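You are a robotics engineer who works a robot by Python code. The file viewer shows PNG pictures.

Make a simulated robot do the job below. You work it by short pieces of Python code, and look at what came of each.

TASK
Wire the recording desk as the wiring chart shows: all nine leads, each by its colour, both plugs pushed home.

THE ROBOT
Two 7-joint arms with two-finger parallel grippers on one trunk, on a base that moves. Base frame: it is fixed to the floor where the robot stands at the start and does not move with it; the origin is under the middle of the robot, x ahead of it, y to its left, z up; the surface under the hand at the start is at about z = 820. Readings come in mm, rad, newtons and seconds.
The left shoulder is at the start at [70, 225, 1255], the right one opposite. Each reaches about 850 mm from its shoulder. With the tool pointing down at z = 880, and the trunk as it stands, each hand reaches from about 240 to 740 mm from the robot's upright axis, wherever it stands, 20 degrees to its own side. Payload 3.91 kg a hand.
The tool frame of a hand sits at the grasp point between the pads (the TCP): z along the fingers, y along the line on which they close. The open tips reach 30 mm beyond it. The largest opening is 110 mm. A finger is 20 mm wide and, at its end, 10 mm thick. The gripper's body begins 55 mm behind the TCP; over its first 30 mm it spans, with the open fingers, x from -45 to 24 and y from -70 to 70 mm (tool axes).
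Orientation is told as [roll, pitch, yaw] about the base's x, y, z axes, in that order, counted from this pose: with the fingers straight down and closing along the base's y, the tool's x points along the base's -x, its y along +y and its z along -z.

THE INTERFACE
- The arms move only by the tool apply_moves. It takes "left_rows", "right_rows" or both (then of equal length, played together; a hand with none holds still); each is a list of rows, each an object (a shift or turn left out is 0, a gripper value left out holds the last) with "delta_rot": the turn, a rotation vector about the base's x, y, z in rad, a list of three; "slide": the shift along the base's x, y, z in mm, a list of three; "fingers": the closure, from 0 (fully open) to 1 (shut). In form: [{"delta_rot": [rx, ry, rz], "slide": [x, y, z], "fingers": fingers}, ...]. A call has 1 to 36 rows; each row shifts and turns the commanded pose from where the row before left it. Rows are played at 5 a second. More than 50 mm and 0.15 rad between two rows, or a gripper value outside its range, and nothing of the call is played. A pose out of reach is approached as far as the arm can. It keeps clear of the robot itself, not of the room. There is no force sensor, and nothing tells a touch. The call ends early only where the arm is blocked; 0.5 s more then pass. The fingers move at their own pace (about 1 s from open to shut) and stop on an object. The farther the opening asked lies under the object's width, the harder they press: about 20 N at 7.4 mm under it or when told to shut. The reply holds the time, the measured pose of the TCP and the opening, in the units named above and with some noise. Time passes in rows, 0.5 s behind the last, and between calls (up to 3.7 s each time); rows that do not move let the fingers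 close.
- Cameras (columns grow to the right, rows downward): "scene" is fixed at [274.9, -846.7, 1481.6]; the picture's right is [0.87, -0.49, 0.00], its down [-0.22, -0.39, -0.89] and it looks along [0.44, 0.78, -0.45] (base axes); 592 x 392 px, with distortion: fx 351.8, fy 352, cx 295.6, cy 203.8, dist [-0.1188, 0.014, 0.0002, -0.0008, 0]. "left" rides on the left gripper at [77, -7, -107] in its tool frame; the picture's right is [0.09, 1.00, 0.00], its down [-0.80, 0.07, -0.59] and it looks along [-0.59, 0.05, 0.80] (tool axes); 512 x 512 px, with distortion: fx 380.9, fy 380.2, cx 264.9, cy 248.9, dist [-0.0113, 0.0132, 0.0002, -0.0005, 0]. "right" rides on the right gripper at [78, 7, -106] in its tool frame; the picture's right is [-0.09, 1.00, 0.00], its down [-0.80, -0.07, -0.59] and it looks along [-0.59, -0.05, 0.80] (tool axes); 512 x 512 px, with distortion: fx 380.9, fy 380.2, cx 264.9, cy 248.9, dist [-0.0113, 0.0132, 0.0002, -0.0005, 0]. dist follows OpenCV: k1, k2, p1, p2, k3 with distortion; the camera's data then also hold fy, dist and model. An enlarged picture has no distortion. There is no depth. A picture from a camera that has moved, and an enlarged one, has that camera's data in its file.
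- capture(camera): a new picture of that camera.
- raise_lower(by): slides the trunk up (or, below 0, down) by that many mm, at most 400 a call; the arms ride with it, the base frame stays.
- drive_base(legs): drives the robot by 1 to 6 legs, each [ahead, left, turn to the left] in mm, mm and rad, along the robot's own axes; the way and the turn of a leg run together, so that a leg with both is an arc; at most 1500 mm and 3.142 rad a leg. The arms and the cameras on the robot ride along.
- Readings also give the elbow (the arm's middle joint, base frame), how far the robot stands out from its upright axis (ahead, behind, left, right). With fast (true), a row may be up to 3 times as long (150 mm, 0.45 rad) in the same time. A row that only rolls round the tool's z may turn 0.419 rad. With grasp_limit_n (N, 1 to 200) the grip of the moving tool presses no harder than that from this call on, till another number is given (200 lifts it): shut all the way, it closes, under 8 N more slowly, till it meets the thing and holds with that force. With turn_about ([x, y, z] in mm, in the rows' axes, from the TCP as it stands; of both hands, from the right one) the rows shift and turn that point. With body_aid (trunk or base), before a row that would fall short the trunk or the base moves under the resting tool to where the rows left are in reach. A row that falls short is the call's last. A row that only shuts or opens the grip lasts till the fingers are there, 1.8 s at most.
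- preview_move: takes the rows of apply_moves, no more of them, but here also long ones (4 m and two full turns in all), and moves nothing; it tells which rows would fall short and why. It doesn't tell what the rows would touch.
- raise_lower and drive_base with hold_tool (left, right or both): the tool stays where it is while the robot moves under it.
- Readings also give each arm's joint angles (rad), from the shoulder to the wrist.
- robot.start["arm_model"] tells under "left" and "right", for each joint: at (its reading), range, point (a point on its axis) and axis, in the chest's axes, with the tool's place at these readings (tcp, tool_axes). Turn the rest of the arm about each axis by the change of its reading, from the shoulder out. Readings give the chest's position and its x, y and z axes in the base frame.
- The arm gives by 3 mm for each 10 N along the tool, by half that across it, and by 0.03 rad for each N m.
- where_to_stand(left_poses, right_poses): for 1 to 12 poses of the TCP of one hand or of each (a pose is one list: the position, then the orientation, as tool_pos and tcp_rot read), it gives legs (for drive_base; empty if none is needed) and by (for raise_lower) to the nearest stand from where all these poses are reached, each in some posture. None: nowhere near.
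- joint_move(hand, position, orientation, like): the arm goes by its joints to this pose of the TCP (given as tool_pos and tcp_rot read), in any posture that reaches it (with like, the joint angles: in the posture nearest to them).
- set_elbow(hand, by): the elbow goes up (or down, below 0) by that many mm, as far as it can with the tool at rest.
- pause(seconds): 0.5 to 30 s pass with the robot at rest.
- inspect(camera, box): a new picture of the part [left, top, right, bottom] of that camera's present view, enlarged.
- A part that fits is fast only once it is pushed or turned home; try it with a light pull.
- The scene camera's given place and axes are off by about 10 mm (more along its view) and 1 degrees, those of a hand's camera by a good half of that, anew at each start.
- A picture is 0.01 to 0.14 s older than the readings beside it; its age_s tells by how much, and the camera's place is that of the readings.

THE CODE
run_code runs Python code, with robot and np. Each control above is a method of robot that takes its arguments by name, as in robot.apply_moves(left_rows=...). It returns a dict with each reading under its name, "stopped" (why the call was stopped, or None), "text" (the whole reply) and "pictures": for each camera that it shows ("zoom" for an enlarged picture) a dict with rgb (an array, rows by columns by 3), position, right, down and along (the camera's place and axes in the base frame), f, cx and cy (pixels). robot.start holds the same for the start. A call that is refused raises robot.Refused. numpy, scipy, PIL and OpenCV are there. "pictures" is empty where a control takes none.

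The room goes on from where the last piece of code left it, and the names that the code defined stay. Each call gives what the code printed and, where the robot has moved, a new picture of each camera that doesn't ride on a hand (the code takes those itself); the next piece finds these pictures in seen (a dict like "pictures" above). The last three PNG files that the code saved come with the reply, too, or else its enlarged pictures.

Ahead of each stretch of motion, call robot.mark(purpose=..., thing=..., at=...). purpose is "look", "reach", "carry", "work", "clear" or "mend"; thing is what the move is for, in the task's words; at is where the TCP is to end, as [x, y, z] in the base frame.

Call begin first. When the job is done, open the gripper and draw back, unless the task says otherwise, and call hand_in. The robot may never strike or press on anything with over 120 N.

Request:
begin()

```text
The code runs in /workdir/runs/start0.
time: 0.0
left_tool_pos: [492.2, 281.0, 1186.0]
left_tcp_rot: [0.0, 0.001, 0.0]
left_finger_gap: 110.0
left_joint angles: [-0.496, 2.539, 0.614, 1.689, -1.3, 0.784, 2.344]
left_elbow: [205.0, 385.8, 1468.5]
right_tool_pos: [550.3, -178.0, 1239.5]
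right_tcp_rot: [-0.002, 0.001, 0.001]
right_finger_gap: 110.0
right_joint angles: [2.471, 0.251, -2.365, 1.262, -1.461, 0.953, 2.271]
right_elbow: [262.6, -285.8, 1475.9]
trunk travel left (down, up): [-750.0, 190.0]
robot x, y, heading: [0.1, 0.3, -0.003]
stands out: [602.0, 265.0, 467.0, 365.0]
chest position: [4.9, 0.8, 1254.0]
chest axes: [[1.0, 0.0, -0.0043], [0.0, 1.0, -0.0006], [0.0043, 0.0006, 1.0]]
at 0 s; pictures: scene
```

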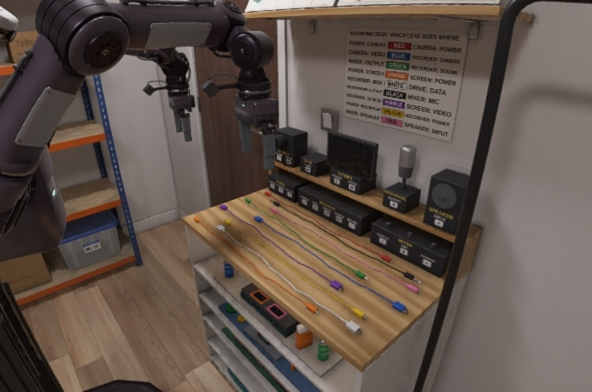

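```python
from PIL import Image
import cv2, json
def save(p,name,scale=1):
    im=Image.fromarray(np.asarray(p['rgb']).astype(np.uint8))
    if scale!=1: im=im.resize((int(im.width*scale),int(im.height*scale)),Image.LANCZOS)
    im.save(name)
r=robot.inspect(camera='scene',box=[335,20,475,150]); save(r['pictures']['zoom'],'chart.png')
print(r['text'])
L=robot.capture(camera='left'); R=robot.capture(camera='right')
save(L['pictures']['left'],'l.png',2); save(R['pictures']['right'],'r.png',2)
print(L['text']); print({k:v for k,v in L['pictures']['left'].items() if k!='rgb'})
print(robot.start['arm_model'])
print(robot.start.keys())
```

```text
2.74 times; it has an f, cx and cy of its own
taken
{'position': array([ 413.9,  274.5, 1292.3]), 'right': array([-8.740e-02,  9.961e-01,  4.000e-04]), 'down': array([0.8013, 0.07  , 0.5941]), 'along': array([ 0.5917,  0.0522, -0.8044]), 'f': 380.9, 'cx': 264.9, 'cy': 248.9, 'fy': 380.2, 'dist': array([-0.0113,  0.0132,  0.0002, -0.0005,  0.    ]), 'model': 'radial', 'age_s': 0.051}
{'left': {'at': [-0.49567, 2.53928, 0.61488, 1.68878, -1.30097, 0.78418, 2.34415], 'range': [[-1.15192, 2.96706], [-0.40143, 2.56563], [-2.56563, 2.56563], [0.03491, 2.51327], [-1.46608, 1.46608], [-2.00713, 2.00713], [-3.00197, 3.00197]], 'point': [[64.6, 154.3, 0.6], [64.6, 224.3, 0.6], [99.6, 275.2, 66.0], [198.8, 384.6, 216.7], [443.0, 241.2, 178.9], [480.4, 279.2, 126.1], [480.9, 279.2, 71.1]], 'axis': [[0.0, -1.0, -0.0006], [0.8817, 0.0003, -0.4719], [-0.3889, -0.5661, -0.7268], [0.2902, 0.6735, -0.6798], [-0.489, -0.5063, -0.7103], [-0.7155, 0.6986, -0.0054], [-0.0079, -0.0004, 1.0]], 'slides': [False, False, False, False, False, False, False], 'tcp': [481.9, 279.2, -63.9], 'tool_axes': [[-1.0, 0.0001, -0.0079], [0.0001, 1.0, 0.0004], [0.0079, 0.0004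, -1.0]]}, 'right': {'at': [2.47086, 0.25063, -2.36422, 1.26135, -1.46136, 0.95278, 2.27015], 'range': [[-1.15192, 2.96706], [-0.40143, 2.56563], [-2.56563, 2.56563], [0.03491, 2.51327], [-1.46608, 1.46608], [-2.00713, 2.00713], [-3.00197, 3.00197]], 'point': [[64.6, -155.7, 0.4], [64.6, -225.7, 0.3], [118.5, -248.1, 68.9], [257.6, -286.7, 222.7], [498.2, -132.6, 222.8], [537.9, -179.4, 179.6], [538.3, -179.4, 124.6]], 'axis': [[0.0, -1.0, -0.0006], [0.7861, 0.0004, -0.6181], [0.5988, -0.2485, 0.7613], [-0.4421, 0.6901, 0.573], [0.367, -0.4437, 0.8176], [0.7653, 0.6436, 0.0058], [0.0073, 0.0003, -1.0]], 'slides': [False, False, False, False, False, False, False], 'tcp': [539.3, -179.3, -10.4], 'tool_axes': [[-1.0, 0.0, -0.0073], [0.0, 1.0, 0.0003], [0.0073, 0.0003, -1.0]]}}
dict_keys(['stopped', 'text', 'time', 'left_tool_pos', 'left_tcp_rot', 'left_finger_gap', 'left_joint angles', 'left_elbow', 'right_tool_pos', 'right_tcp_rot', 'right_finger_gap', 'right_joint angles', 'right_elbow', 'trunk travel left (down, up)', 'robot x, y, heading', 'stands out', 'chest position', 'chest axes', 'pictures', 'arm_model'])
at 0 s; pictures: chart.png, l.png, r.png
```

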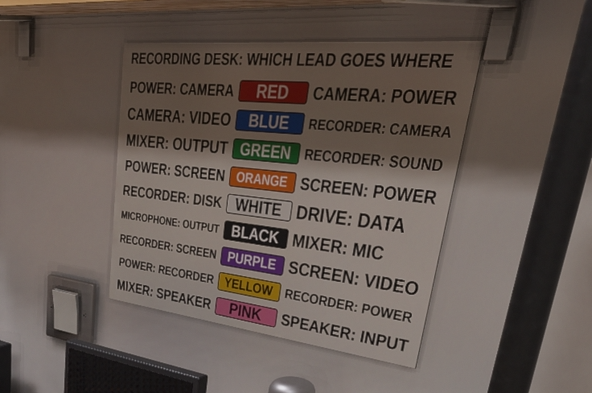

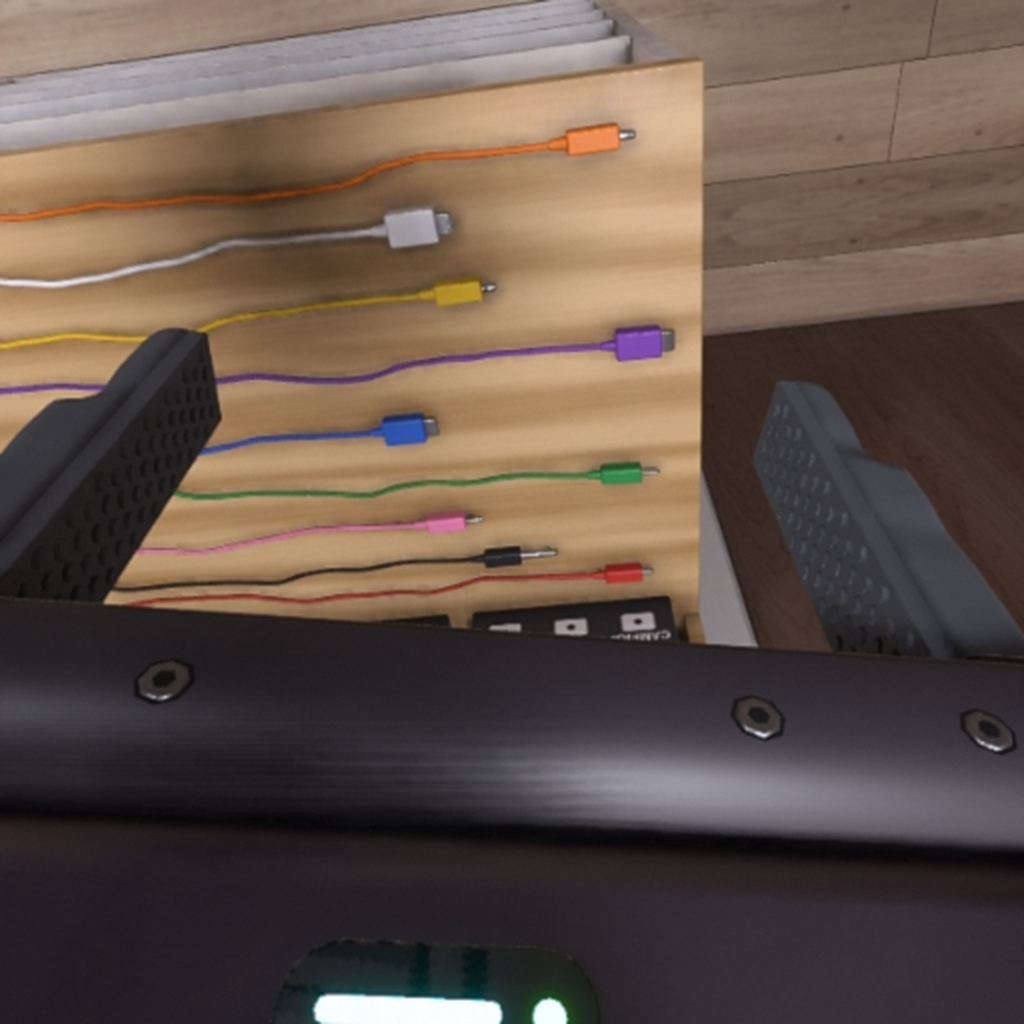

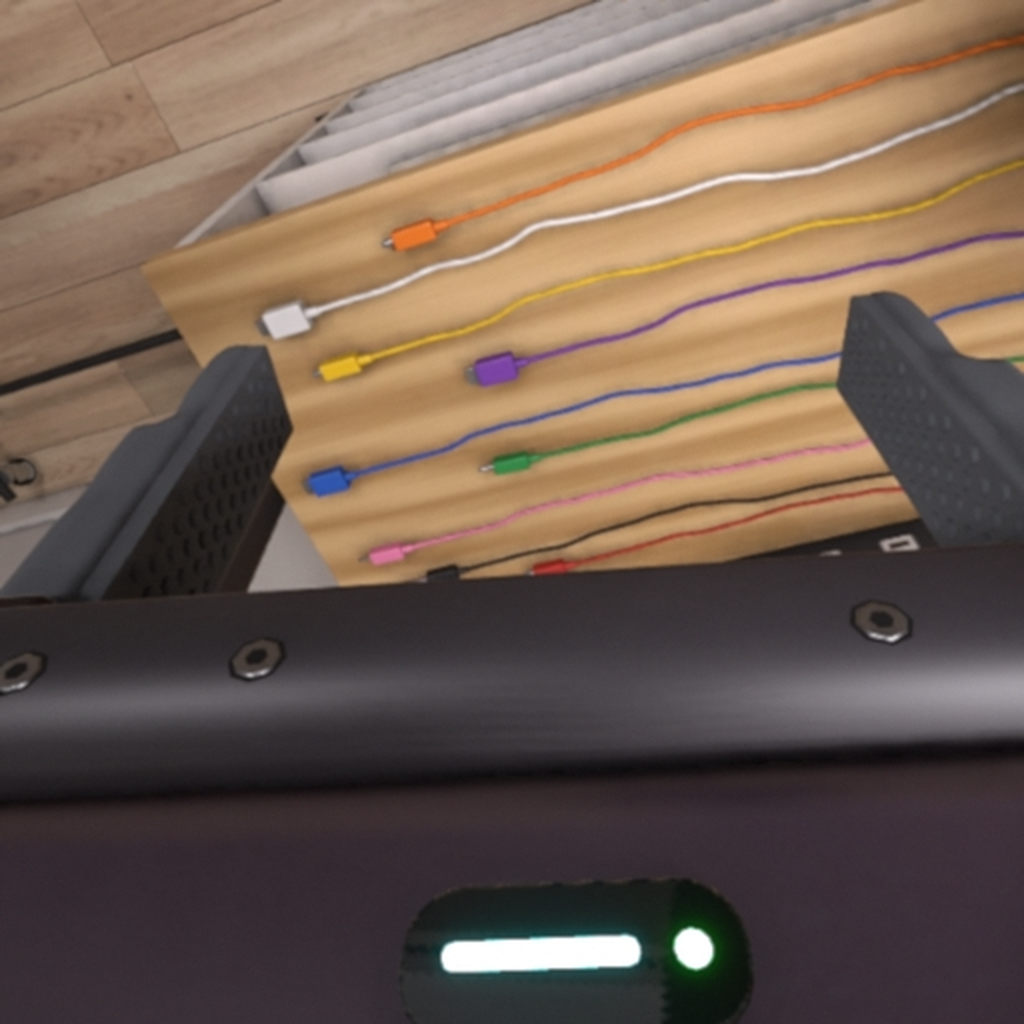

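```python
Z={}
for i,b in enumerate([[255,120,345,215],[315,135,405,240],[365,165,475,285]]):
    r=robot.inspect(camera='scene',box=b); Z[i]=r['pictures']['zoom']; save(Z[i],f'z{i}.png',2); print(r['text'], Z[i]['rgb'].shape)
```

```text
4.10 times; it has an f, cx and cy of its own (393, 592, 3)
3.68 times; it has an f, cx and cy of its own (393, 592, 3)
3.15 times; it has an f, cx and cy of its own (393, 592, 3)
at 0 s; pictures: z0.png, z1.png, z2.png
```

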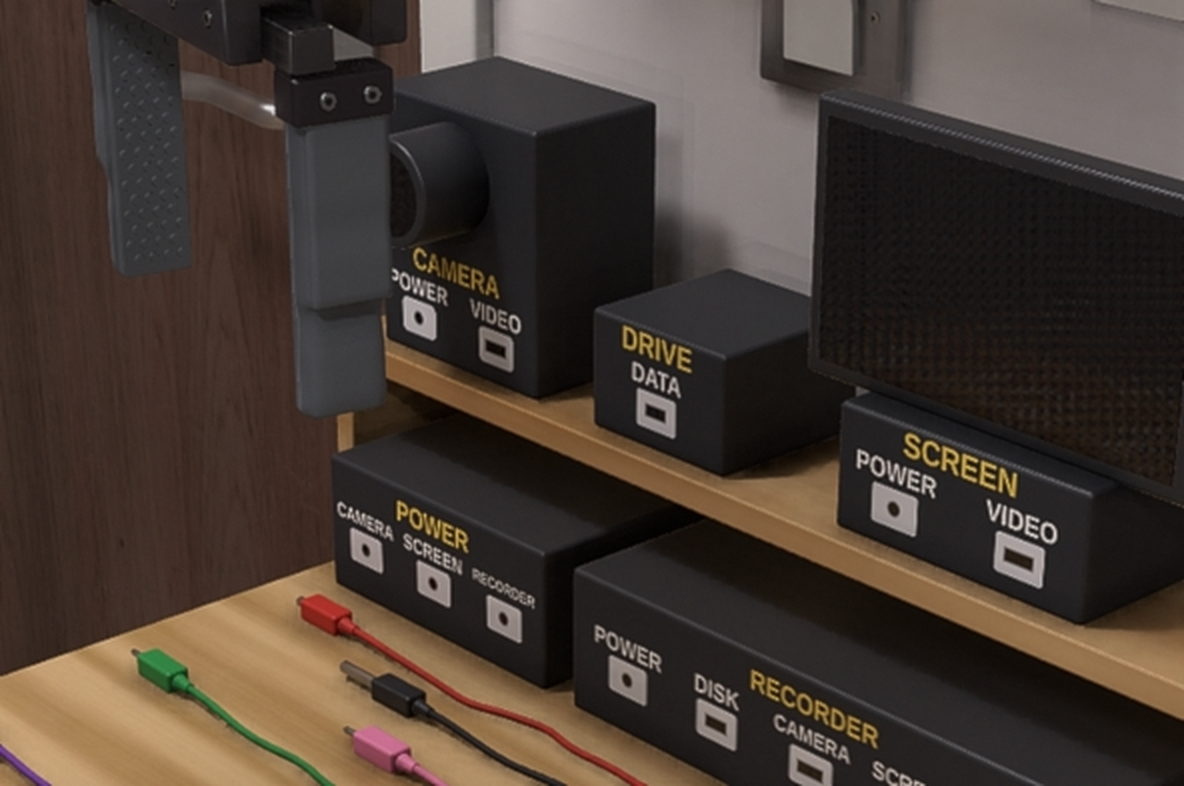

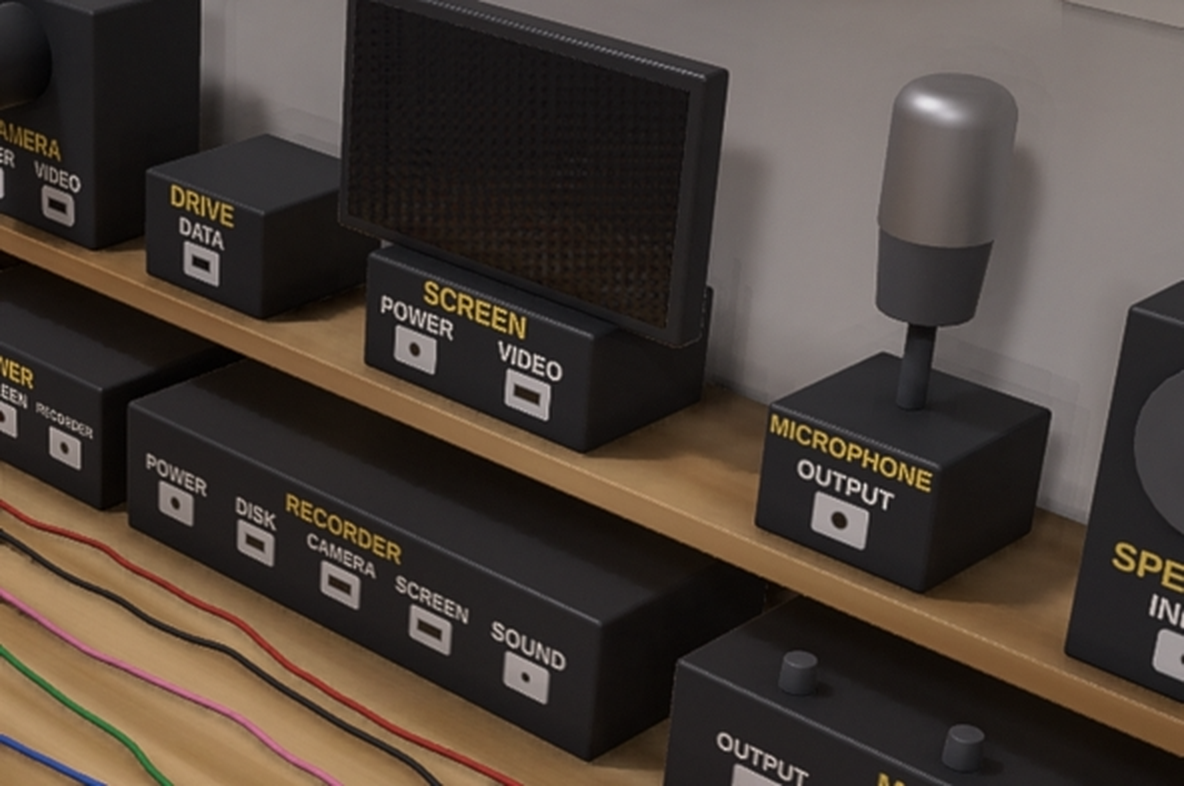

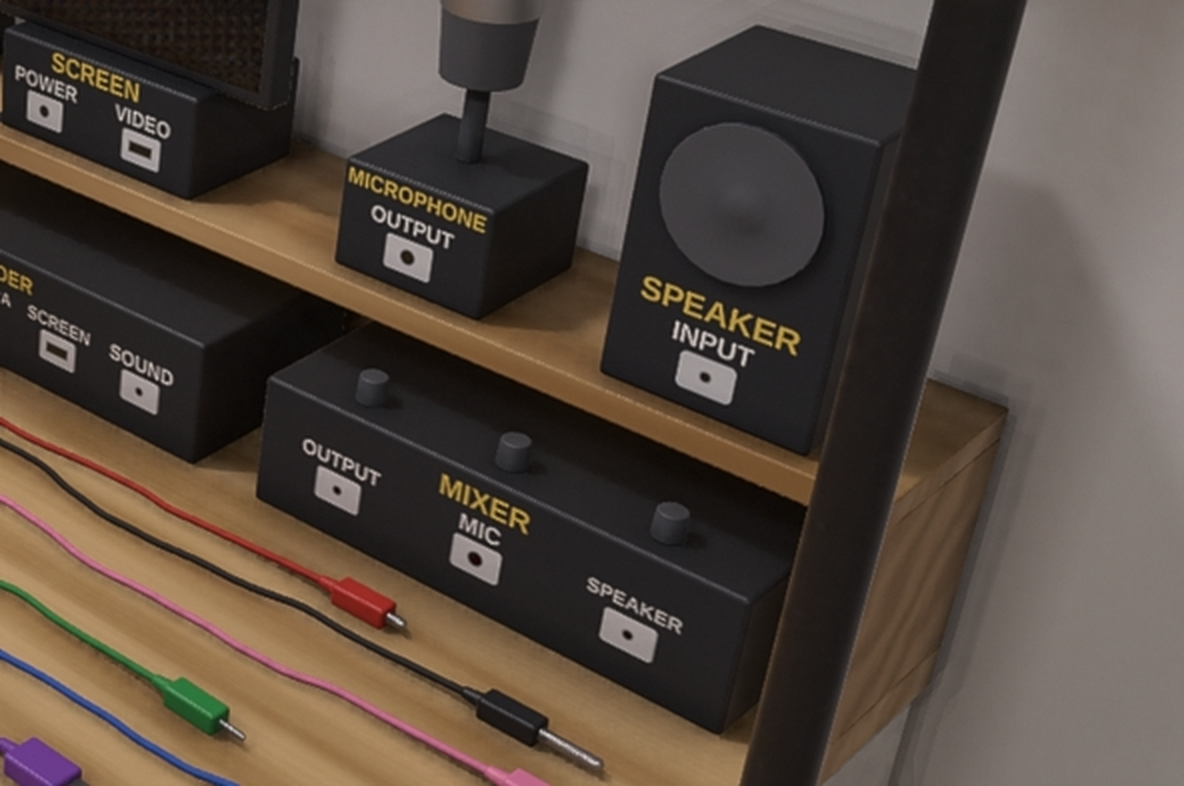

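```python
def ray(p,u,v):
    fx=p['f']; fy=p.get('fy',fx)
    if p.get('dist') is not None:
        K=np.array([[fx,0,p['cx']],[0,fy,p['cy']],[0,0,1.]])
        xy=cv2.undistortPointsIter(np.array([[[u,v]]],float),K,np.array(p['dist'],float),None,None,(3,50,1e-9))[0,0]
    else:
        xy=np.array([(u-p['cx'])/fx,(v-p['cy'])/fy])
    d=xy[0]*np.array(p['right'])+xy[1]*np.array(p['down'])+np.array(p['along'])
    return np.array(p['position'],float), d/np.linalg.norm(d)
def proj(p,X):
    X=np.atleast_2d(np.array(X,float))-np.array(p['position'])
    M=np.array([p['right'],p['down'],p['along']]).T
    c=X@np.linalg.inv(M).T
    x=c[:,0]/c[:,2]; y=c[:,1]/c[:,2]
    if p.get('dist') is not None:
        k1,k2,p1,p2,k3=p['dist']; r2=x*x+y*y; s=1+k1*r2+k2*r2*r2+k3*r2**3
        x,y=x*s+2*p1*x*y+p2*(r2+2*x*x), y*s+p1*(r2+2*y*y)+2*p2*x*y
    return np.stack([p['f']*x+p['cx'],p.get('fy',p['f'])*y+p['cy']],1)
def onplane(p,u,v,axis,val):
    o,d=ray(p,u,v); t=(val-o[axis])/d[axis]; return o+t*d
def tri(rays):
    A=np.zeros((3,3));b=np.zeros(3)
    for o,d in rays:
        P=np.eye(3)-np.outer(d,d);A+=P;b+=P@o
    X=np.linalg.solve(A,b)
    return X,[np.linalg.norm(np.cross(X-o,d)) for o,d in rays]
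def meta(p): return {k:(np.round(v,4) if isinstance(v,np.ndarray) else v) for k,v in p.items() if k!='rgb'}
S0=robot.capture(camera='scene')['pictures']['scene']; L0=L['pictures']['left']; R0=R['pictures']['right']
print(meta(S0)); print(meta(Z[0]))
ZL={}
for i,b in enumerate([[180,40,350,210],[180,170,350,340]]):
    r=robot.inspect(camera='left',box=b); ZL[i]=r['pictures']['zoom']; save(ZL[i],f'zl{i}.png',2); print(r['text'],meta(ZL[i]))
r=robot.inspect(camera='right',box=[115,100,315,300]); ZR=r['pictures']['zoom']; save(ZR,'zr.png',2)
```

```text
{'position': array([ 274.9, -846.7, 1481.6]), 'right': array([ 0.872 , -0.4896,  0.    ]), 'down': array([-0.2186, -0.3894, -0.8947]), 'along': array([ 0.438 ,  0.7802, -0.4466]), 'f': 351.8, 'cx': 295.6, 'cy': 203.8, 'fy': 352.0, 'dist': array([-0.1188,  0.014 ,  0.0002, -0.0008,  0.    ]), 'model': 'radial', 'age_s': 0.112}
{'position': array([ 274.9, -846.7, 1481.6]), 'right': array([ 0.872 , -0.4896,  0.    ]), 'down': array([-0.2186, -0.3894, -0.8947]), 'along': array([ 0.438 ,  0.7802, -0.4466]), 'f': 1442.0, 'cx': 277.3, 'cy': 346.6, 'age_s': 0.112}
3.00 times; it has an f, cx and cy of its own {'position': array([ 413.9,  274.5, 1292.3]), 'right': array([-8.740e-02,  9.961e-01,  4.000e-04]), 'down': array([0.8013, 0.07  , 0.5941]), 'along': array([ 0.5917,  0.0522, -0.8044]), 'f': 1140.9, 'cx': 255.4, 'cy': 628.5, 'age_s': 0.051}
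3.00 times; it has an f, cx and cy of its own {'position': array([ 413.9,  274.5, 1292.3]), 'right': array([-8.740e-02,  9.961e-01,  4.000e-04]), 'down': array([0.8013, 0.07  , 0.5941]), 'along': array([ 0.5917,  0.0522, -0.8044]), 'f': 1143.7, 'cx': 255.5, 'cy': 237.5, 'age_s': 0.051}
at 0 s; pictures: zl0.png, zl1.png, zr.png
```

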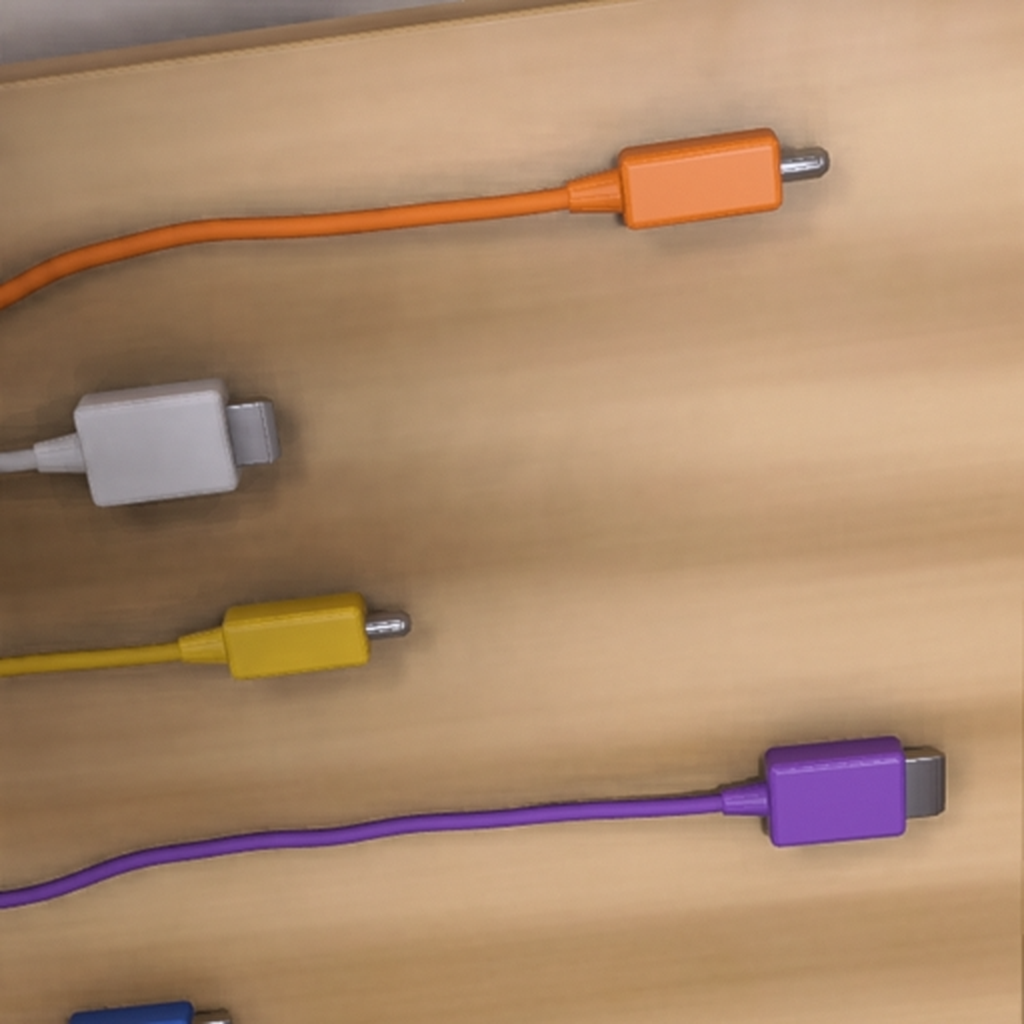

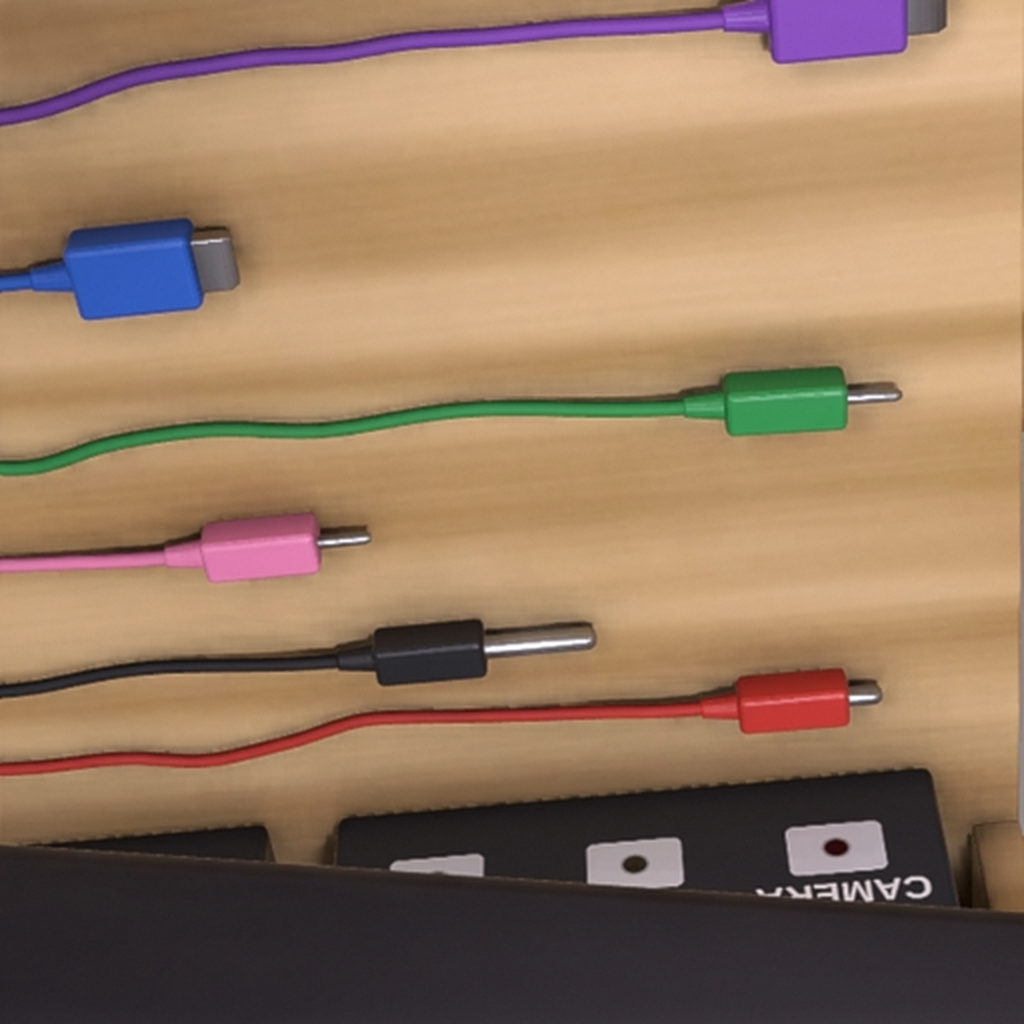

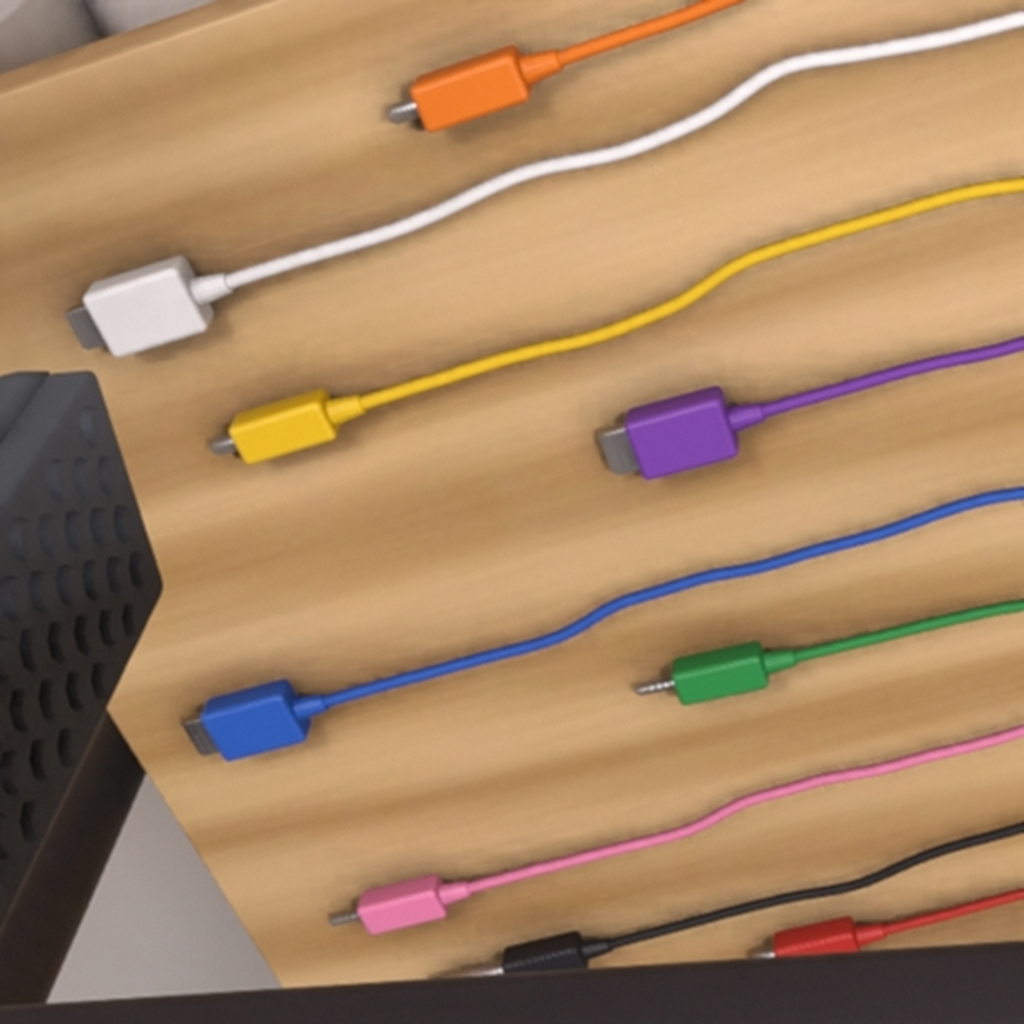

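```python
for i,b in [(3,[180,180,300,260]),(4,[300,245,440,340]),(5,[170,170,470,370])]:
    r=robot.inspect(camera='scene',box=b); Z[i]=r['pictures']['zoom']; save(Z[i],f'z{i}.png',2); print(r['text'], Z[i]['rgb'].shape)
```

```text
4.84 times; it has an f, cx and cy of its own (393, 592, 3)
3.90 times; it has an f, cx and cy of its own (393, 592, 3)
1.86 times; it has an f, cx and cy of its own (393, 592, 3)
at 0 s; pictures: z3.png, z4.png, z5.png
```

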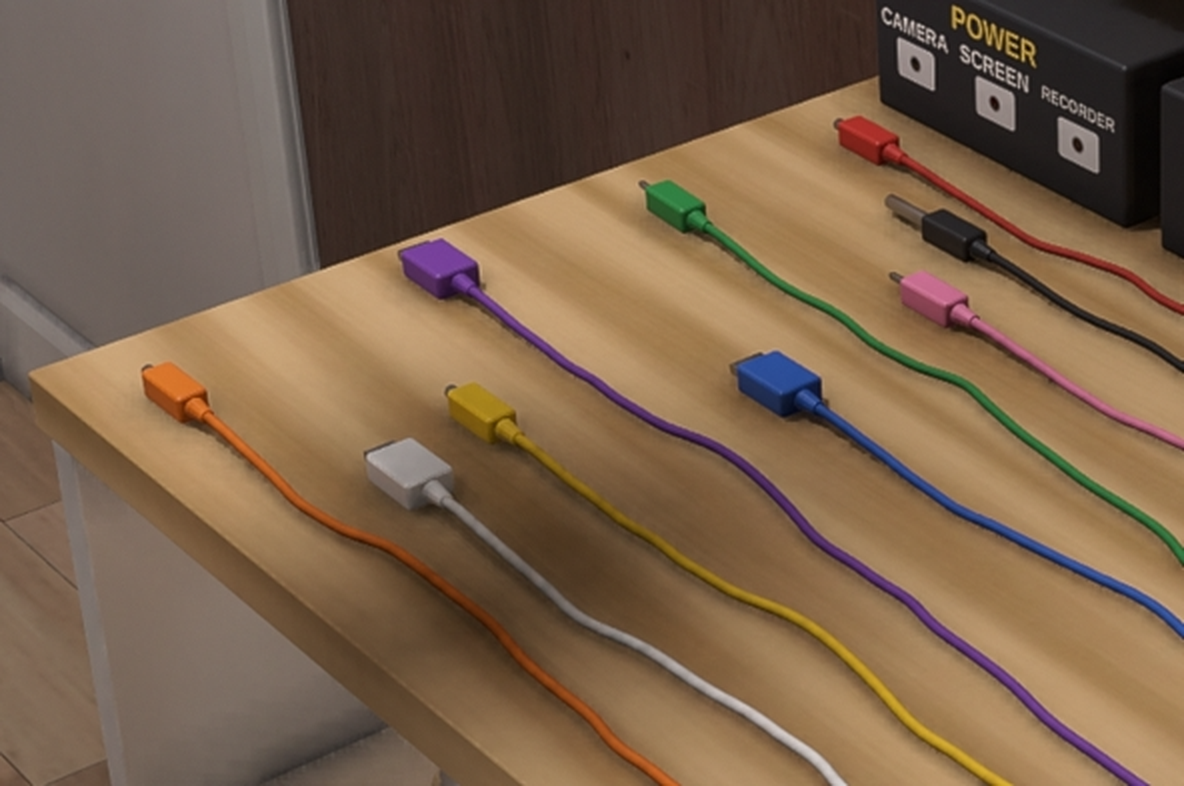

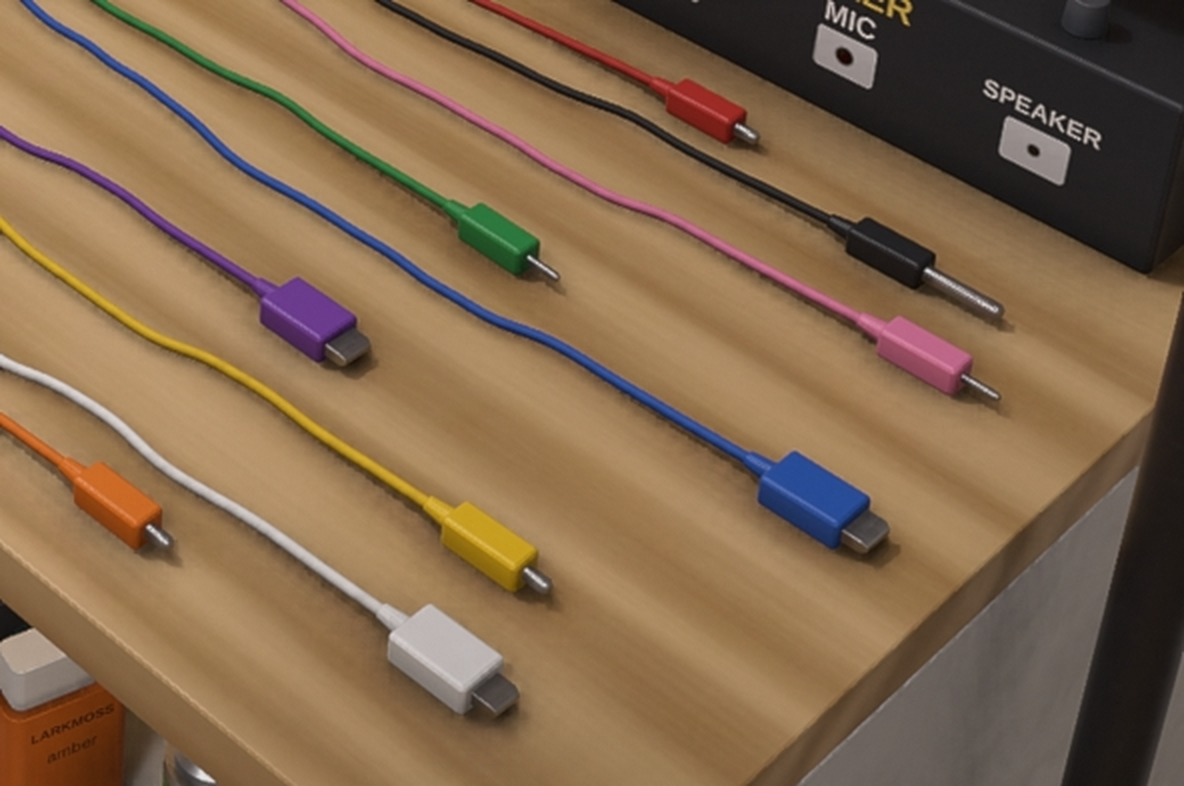

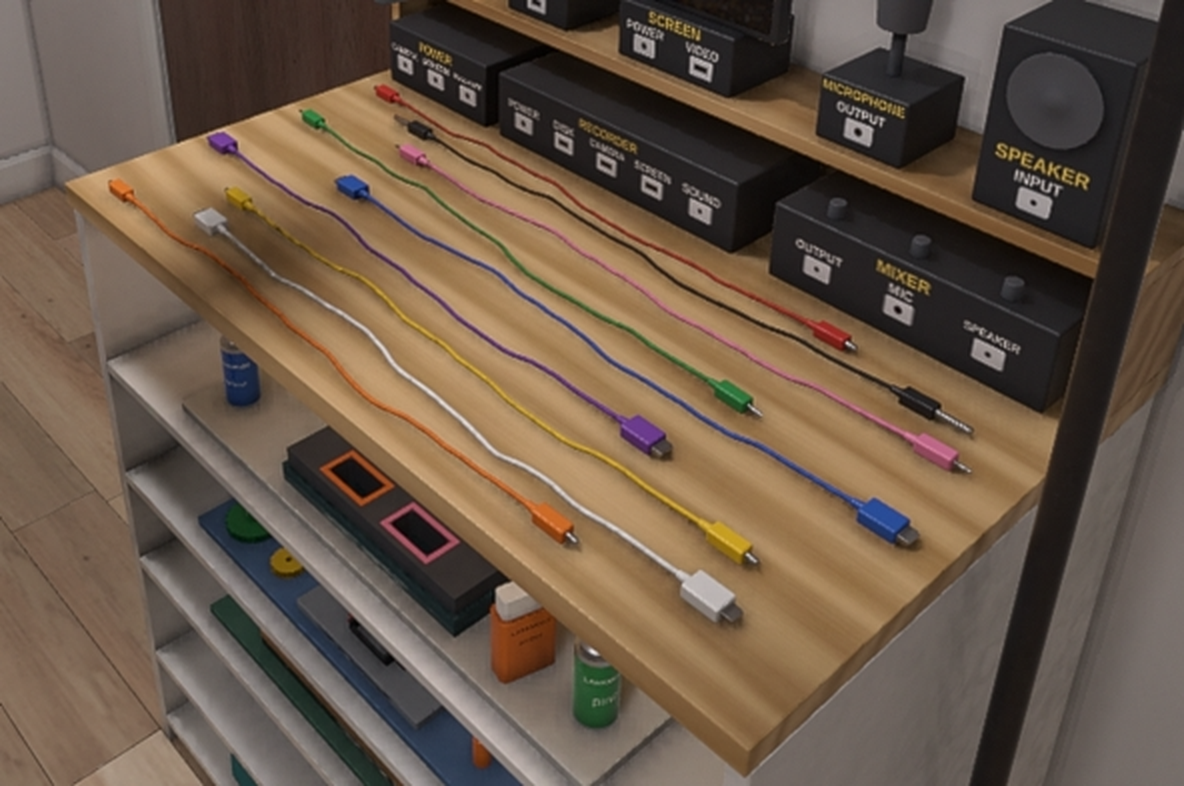

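```python
def r2(p,u,v,s=2): return ray(p,(u+.5)/s-.5,(v+.5)/s-.5)
obsL={'orange':((0,700,178),(174,391)),'white':((0,156,442),(409,472)),'yellow':((0,296,635),(481,412)),'purple':((0,835,791),(441,268)),
'blue':((1,134,269),(779,383)),'green':((1,785,401),(675,205)),'pink':((1,261,547),(934,298)),'black':((1,430,652),(953,234)),'red':((1,793,701),(868,139)),
'sPC':((1,836,847),(915,64)),'sPS':((1,634,863),(994,103))}
obsR={'orange':((470,88),(118,505)),'white':((148,306),(445,658)),'yellow':((283,427),(489,546)),'purple':((682,433),(308,319)),'blue':((255,720),(813,499)),'green':((720,673),(499,238)),'pink':((402,904),(924,355))}
np.set_printoptions(precision=1,suppress=True,linewidth=160)
for k,(a,b) in obsL.items():
    X,e=tri([r2(ZL[a[0]],*a[1:]),r2(Z[3],*b)]); print('L',k,X,np.array(e))
for k,(a,b) in obsR.items():
    X,e=tri([r2(ZR,*a),r2(Z[4],*b)]); print('R',k,X,np.array(e))
def op2(p,u,v,axis,val,s=2): return onplane(p,(u+.5)/s-.5,(v+.5)/s-.5,axis,val)
print('desk corners L cam',op2(L0,702,60,2,820),op2(L0,698,610,2,820),op2(L0,0,155,2,820))
print('R cam',op2(R0,142,267,2,820),op2(R0,338,585,2,820),op2(R0,920,0,2,820))
print('scene',op2(Z[5],66,186,2,820),op2(Z[5],750,748,2,820),op2(Z[5],1045,408,2,820),op2(Z[5],390,88,2,820),op2(Z[5],735,251,2,820))
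```

```text
L orange [502.6 315.2 851.7] [5.3 5.3]
L white [560.6 217.8 847.9] [7. 7.]
L yellow [597.5 245.8 848. ] [7.7 7.7]
L purple [620.9 360.  851.4] [8.3 8.3]
L blue [703.3 211.8 845.5] [9.7 9.7]
L green [724.3 366.2 849.8] [10.1 10.1]
L pink [784.2 242.8 845.4] [11. 11.]
L black [815.1 287.7 846.2] [11.4 11.4]
L red [822.1 384.5 848.4] [11.5 11.5]
L sPC [853.  399.  871.1] [11.9 11.9]
L sPS [865.1 346.6 870. ] [12.2 12.2]
R orange [ 636.4 -266.7  832.1] [12.5 12.5]
R white [ 691.  -369.9  827.6] [13.2 13.2]
R yellow [ 731.6 -340.4  828.4] [13.5 13.5]
R purple [ 742.9 -222.7  831.6] [13.9 13.9]
R blue [ 838.4 -376.   825.8] [14.8 14.8]
R green [ 831.1 -220.3  829.8] [15.1 15.1]
R pink [ 923.  -343.7  825.5] [15.6 15.6]
desk corners L cam [458.6 372.1 820. ] [868.6 460.3 820. ] [541.7 -21.7 820. ]
R cam [ 632.7 -458.7  820. ] [ 941.7 -393.6  820. ] [520.3  50.4 820. ]
scene [472.3 412.  820. ] [ 660.8 -467.7  820. ] [1065.6 -338.6  820. ] [872.7 468.3 820. ] [1000.4  -31.6  820. ]
at 0 s; pictures: none, as the robot has not moved
```

```python
import time
for i,b in [(6,[190,40,310,175]),(7,[130,40,230,150]),(8,[0,150,300,392])]:
    r=robot.inspect(camera='scene',box=b); Z[i]=r['pictures']['zoom']; save(Z[i],f'z{i}.png',2); print(r['text'], Z[i]['rgb'].shape)
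```

```text
2.78 times; it has an f, cx and cy of its own (393, 592, 3)
3.30 times; it has an f, cx and cy of its own (393, 592, 3)
1.43 times; it has an f, cx and cy of its own (393, 592, 3)
at 0 s; pictures: z6.png, z7.png, z8.png
```

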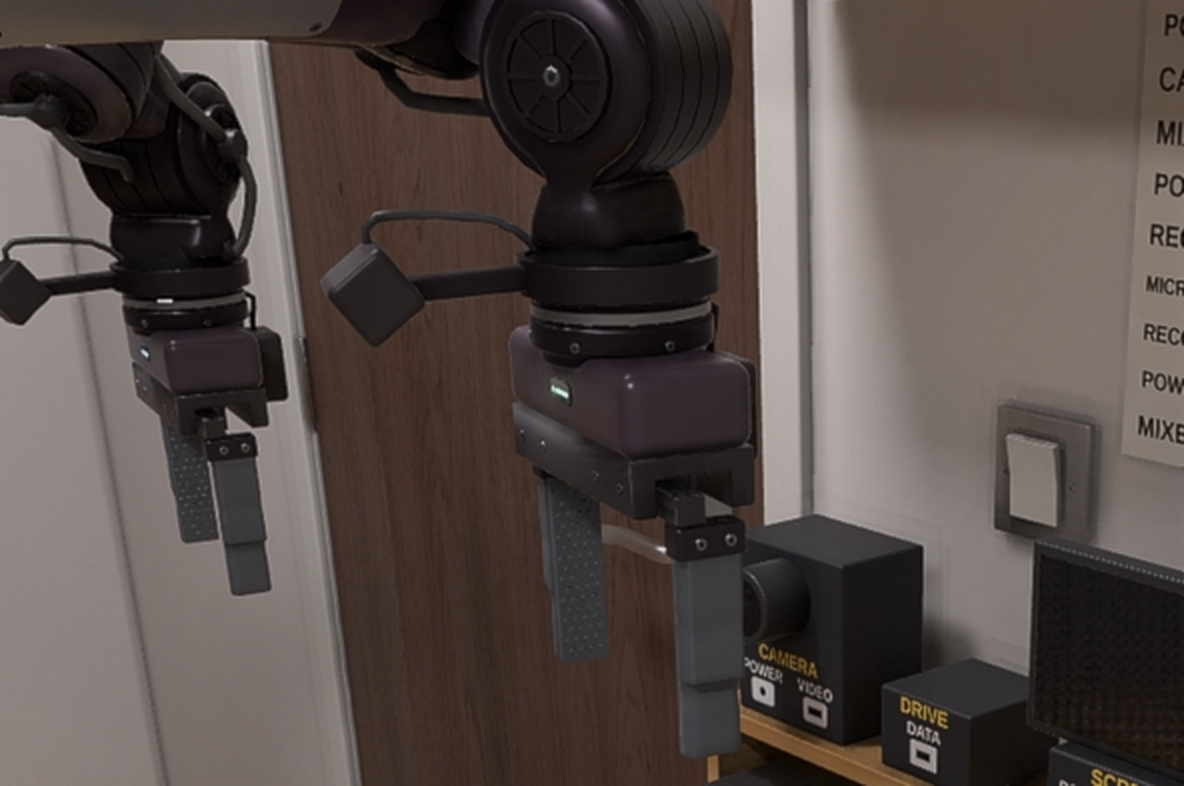

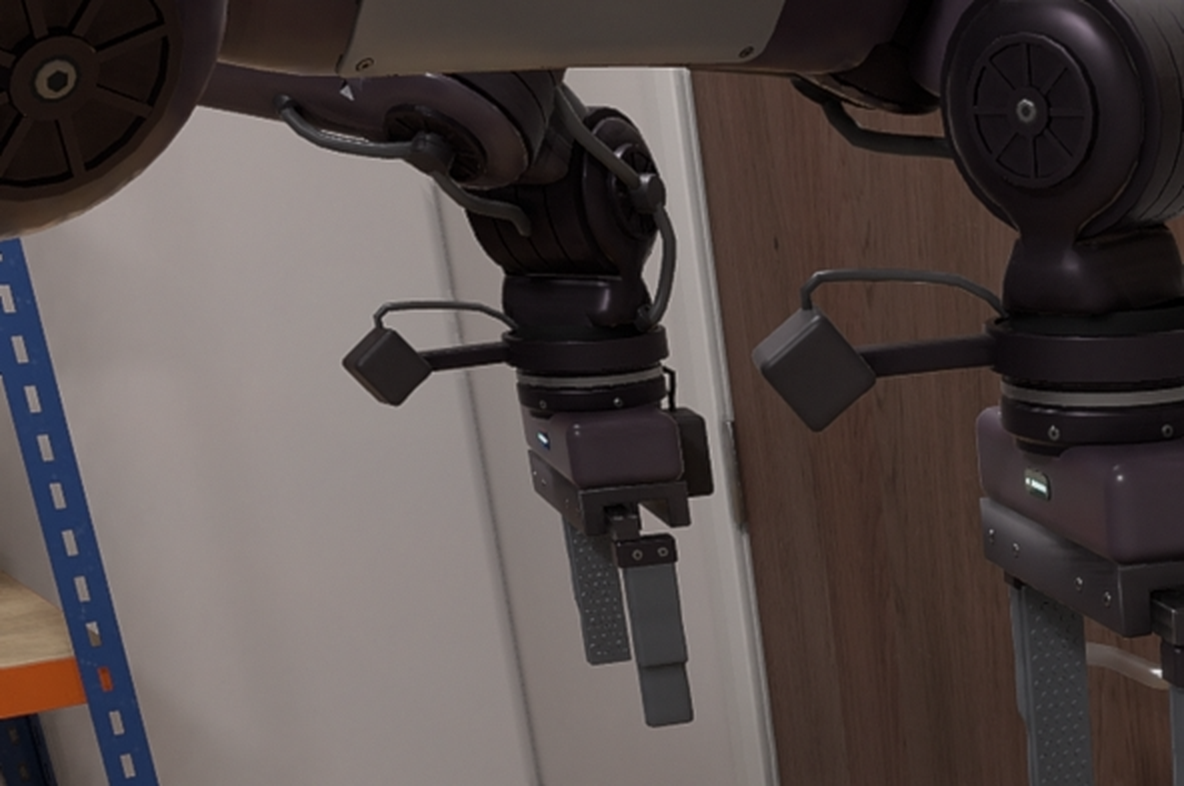

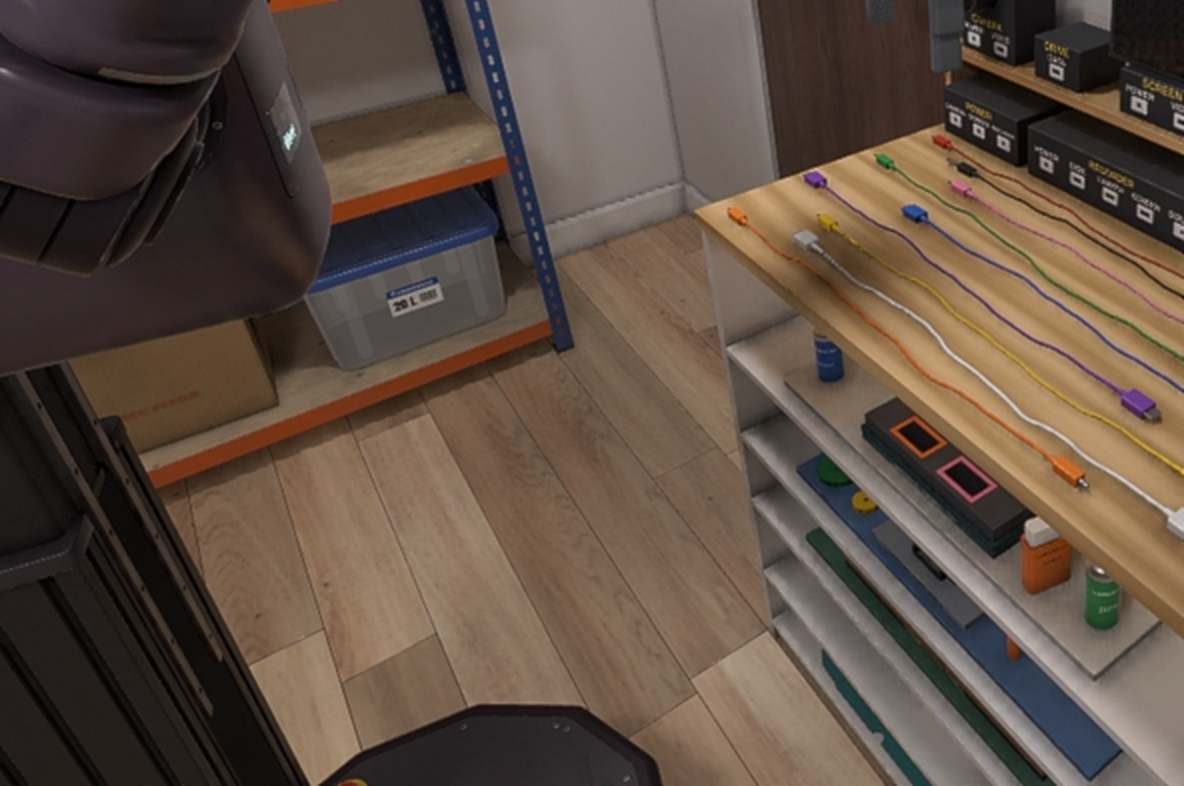

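```python
from scipy.spatial.transform import Rotation as Rot
from scipy.optimize import least_squares
R_ref=np.diag([-1.,1.,-1.])
def rpy2R(r): return Rot.from_euler('xyz',r).as_matrix()@R_ref
def R2rpy(Rm): return Rot.from_matrix(Rm@R_ref.T).as_euler('xyz')
def orth(M):
    U,_,Vt=np.linalg.svd(M); return U@Vt
def camR(p): return orth(np.array([p['right'],p['down'],p['along']]).T)
st=robot.start
print(L.keys())
for h,p in (('left',L0),('right',R0)):
    Rt=rpy2R(st[h+'_tcp_rot']); t=np.array(st[h+'_tool_pos'])
    print(h, Rt.T@(p['position']-t)); print(np.round(Rt.T@camR(p),4).tolist())
# noise of the camera pose over repeated pictures
A=[robot.capture(camera='left')['pictures']['left'] for i in range(4)]
for a in A: print(meta(a)['position'].tolist(),meta(a)['along'].tolist(),a['age_s'])
print(np.abs(A[0]['rgb'].astype(int)-A[1]['rgb']).mean())
for h in (200,250,300,350):
    P=[op2(Z[8],u,v,2,h) for u,v in [(470,708),(585,708),(650,750),(660,786),(355,760),(325,785)]]
    print(h,[np.round(x[:2]).tolist() for x in P],[round(np.hypot(*x[:2])) for x in P])
```

```text
dict_keys(['stopped', 'text', 'taken', 'pictures'])
left [  78.4   -6.5 -106.2]
[[0.0874, -0.8008, -0.5926], [0.9962, 0.07, 0.0522], [-0.0003, -0.5949, 0.8038]]
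right [  77.5    6.3 -105.4]
[[-0.0893, -0.802, -0.5906], [0.996, -0.073, -0.0515], [-0.0019, -0.5928, 0.8053]]
[413.9, 274.5, 1292.3] [0.5917, 0.0522, -0.8044] 0.051
[413.9, 274.5, 1292.3] [0.5917, 0.0522, -0.8044] 0.051
[413.9, 274.5, 1292.3] [0.5917, 0.0522, -0.8044] 0.051
[413.9, 274.5, 1292.3] [0.5917, 0.0522, -0.8044] 0.051
9.167989095052084
200 [[55.0, 315.0], [194.0, 238.0], [260.0, 132.0], [261.0, 76.0], [-81.0, 307.0], [-113.0, 288.0]] [320, 307, 291, 272, 318, 309]
250 [[64.0, 270.0], [197.0, 195.0], [260.0, 94.0], [262.0, 40.0], [-67.0, 262.0], [-98.0, 243.0]] [277, 277, 277, 265, 271, 262]
300 [[73.0, 225.0], [200.0, 153.0], [261.0, 55.0], [262.0, 4.0], [-53.0, 217.0], [-83.0, 199.0]] [236, 252, 267, 262, 224, 216]
350 [[81.0, 179.0], [203.0, 111.0], [262.0, 17.0], [263.0, -32.0], [-39.0, 172.0], [-68.0, 155.0]] [197, 231, 262, 265, 177, 169]
at 0 s; pictures: none, as the robot has not moved
```

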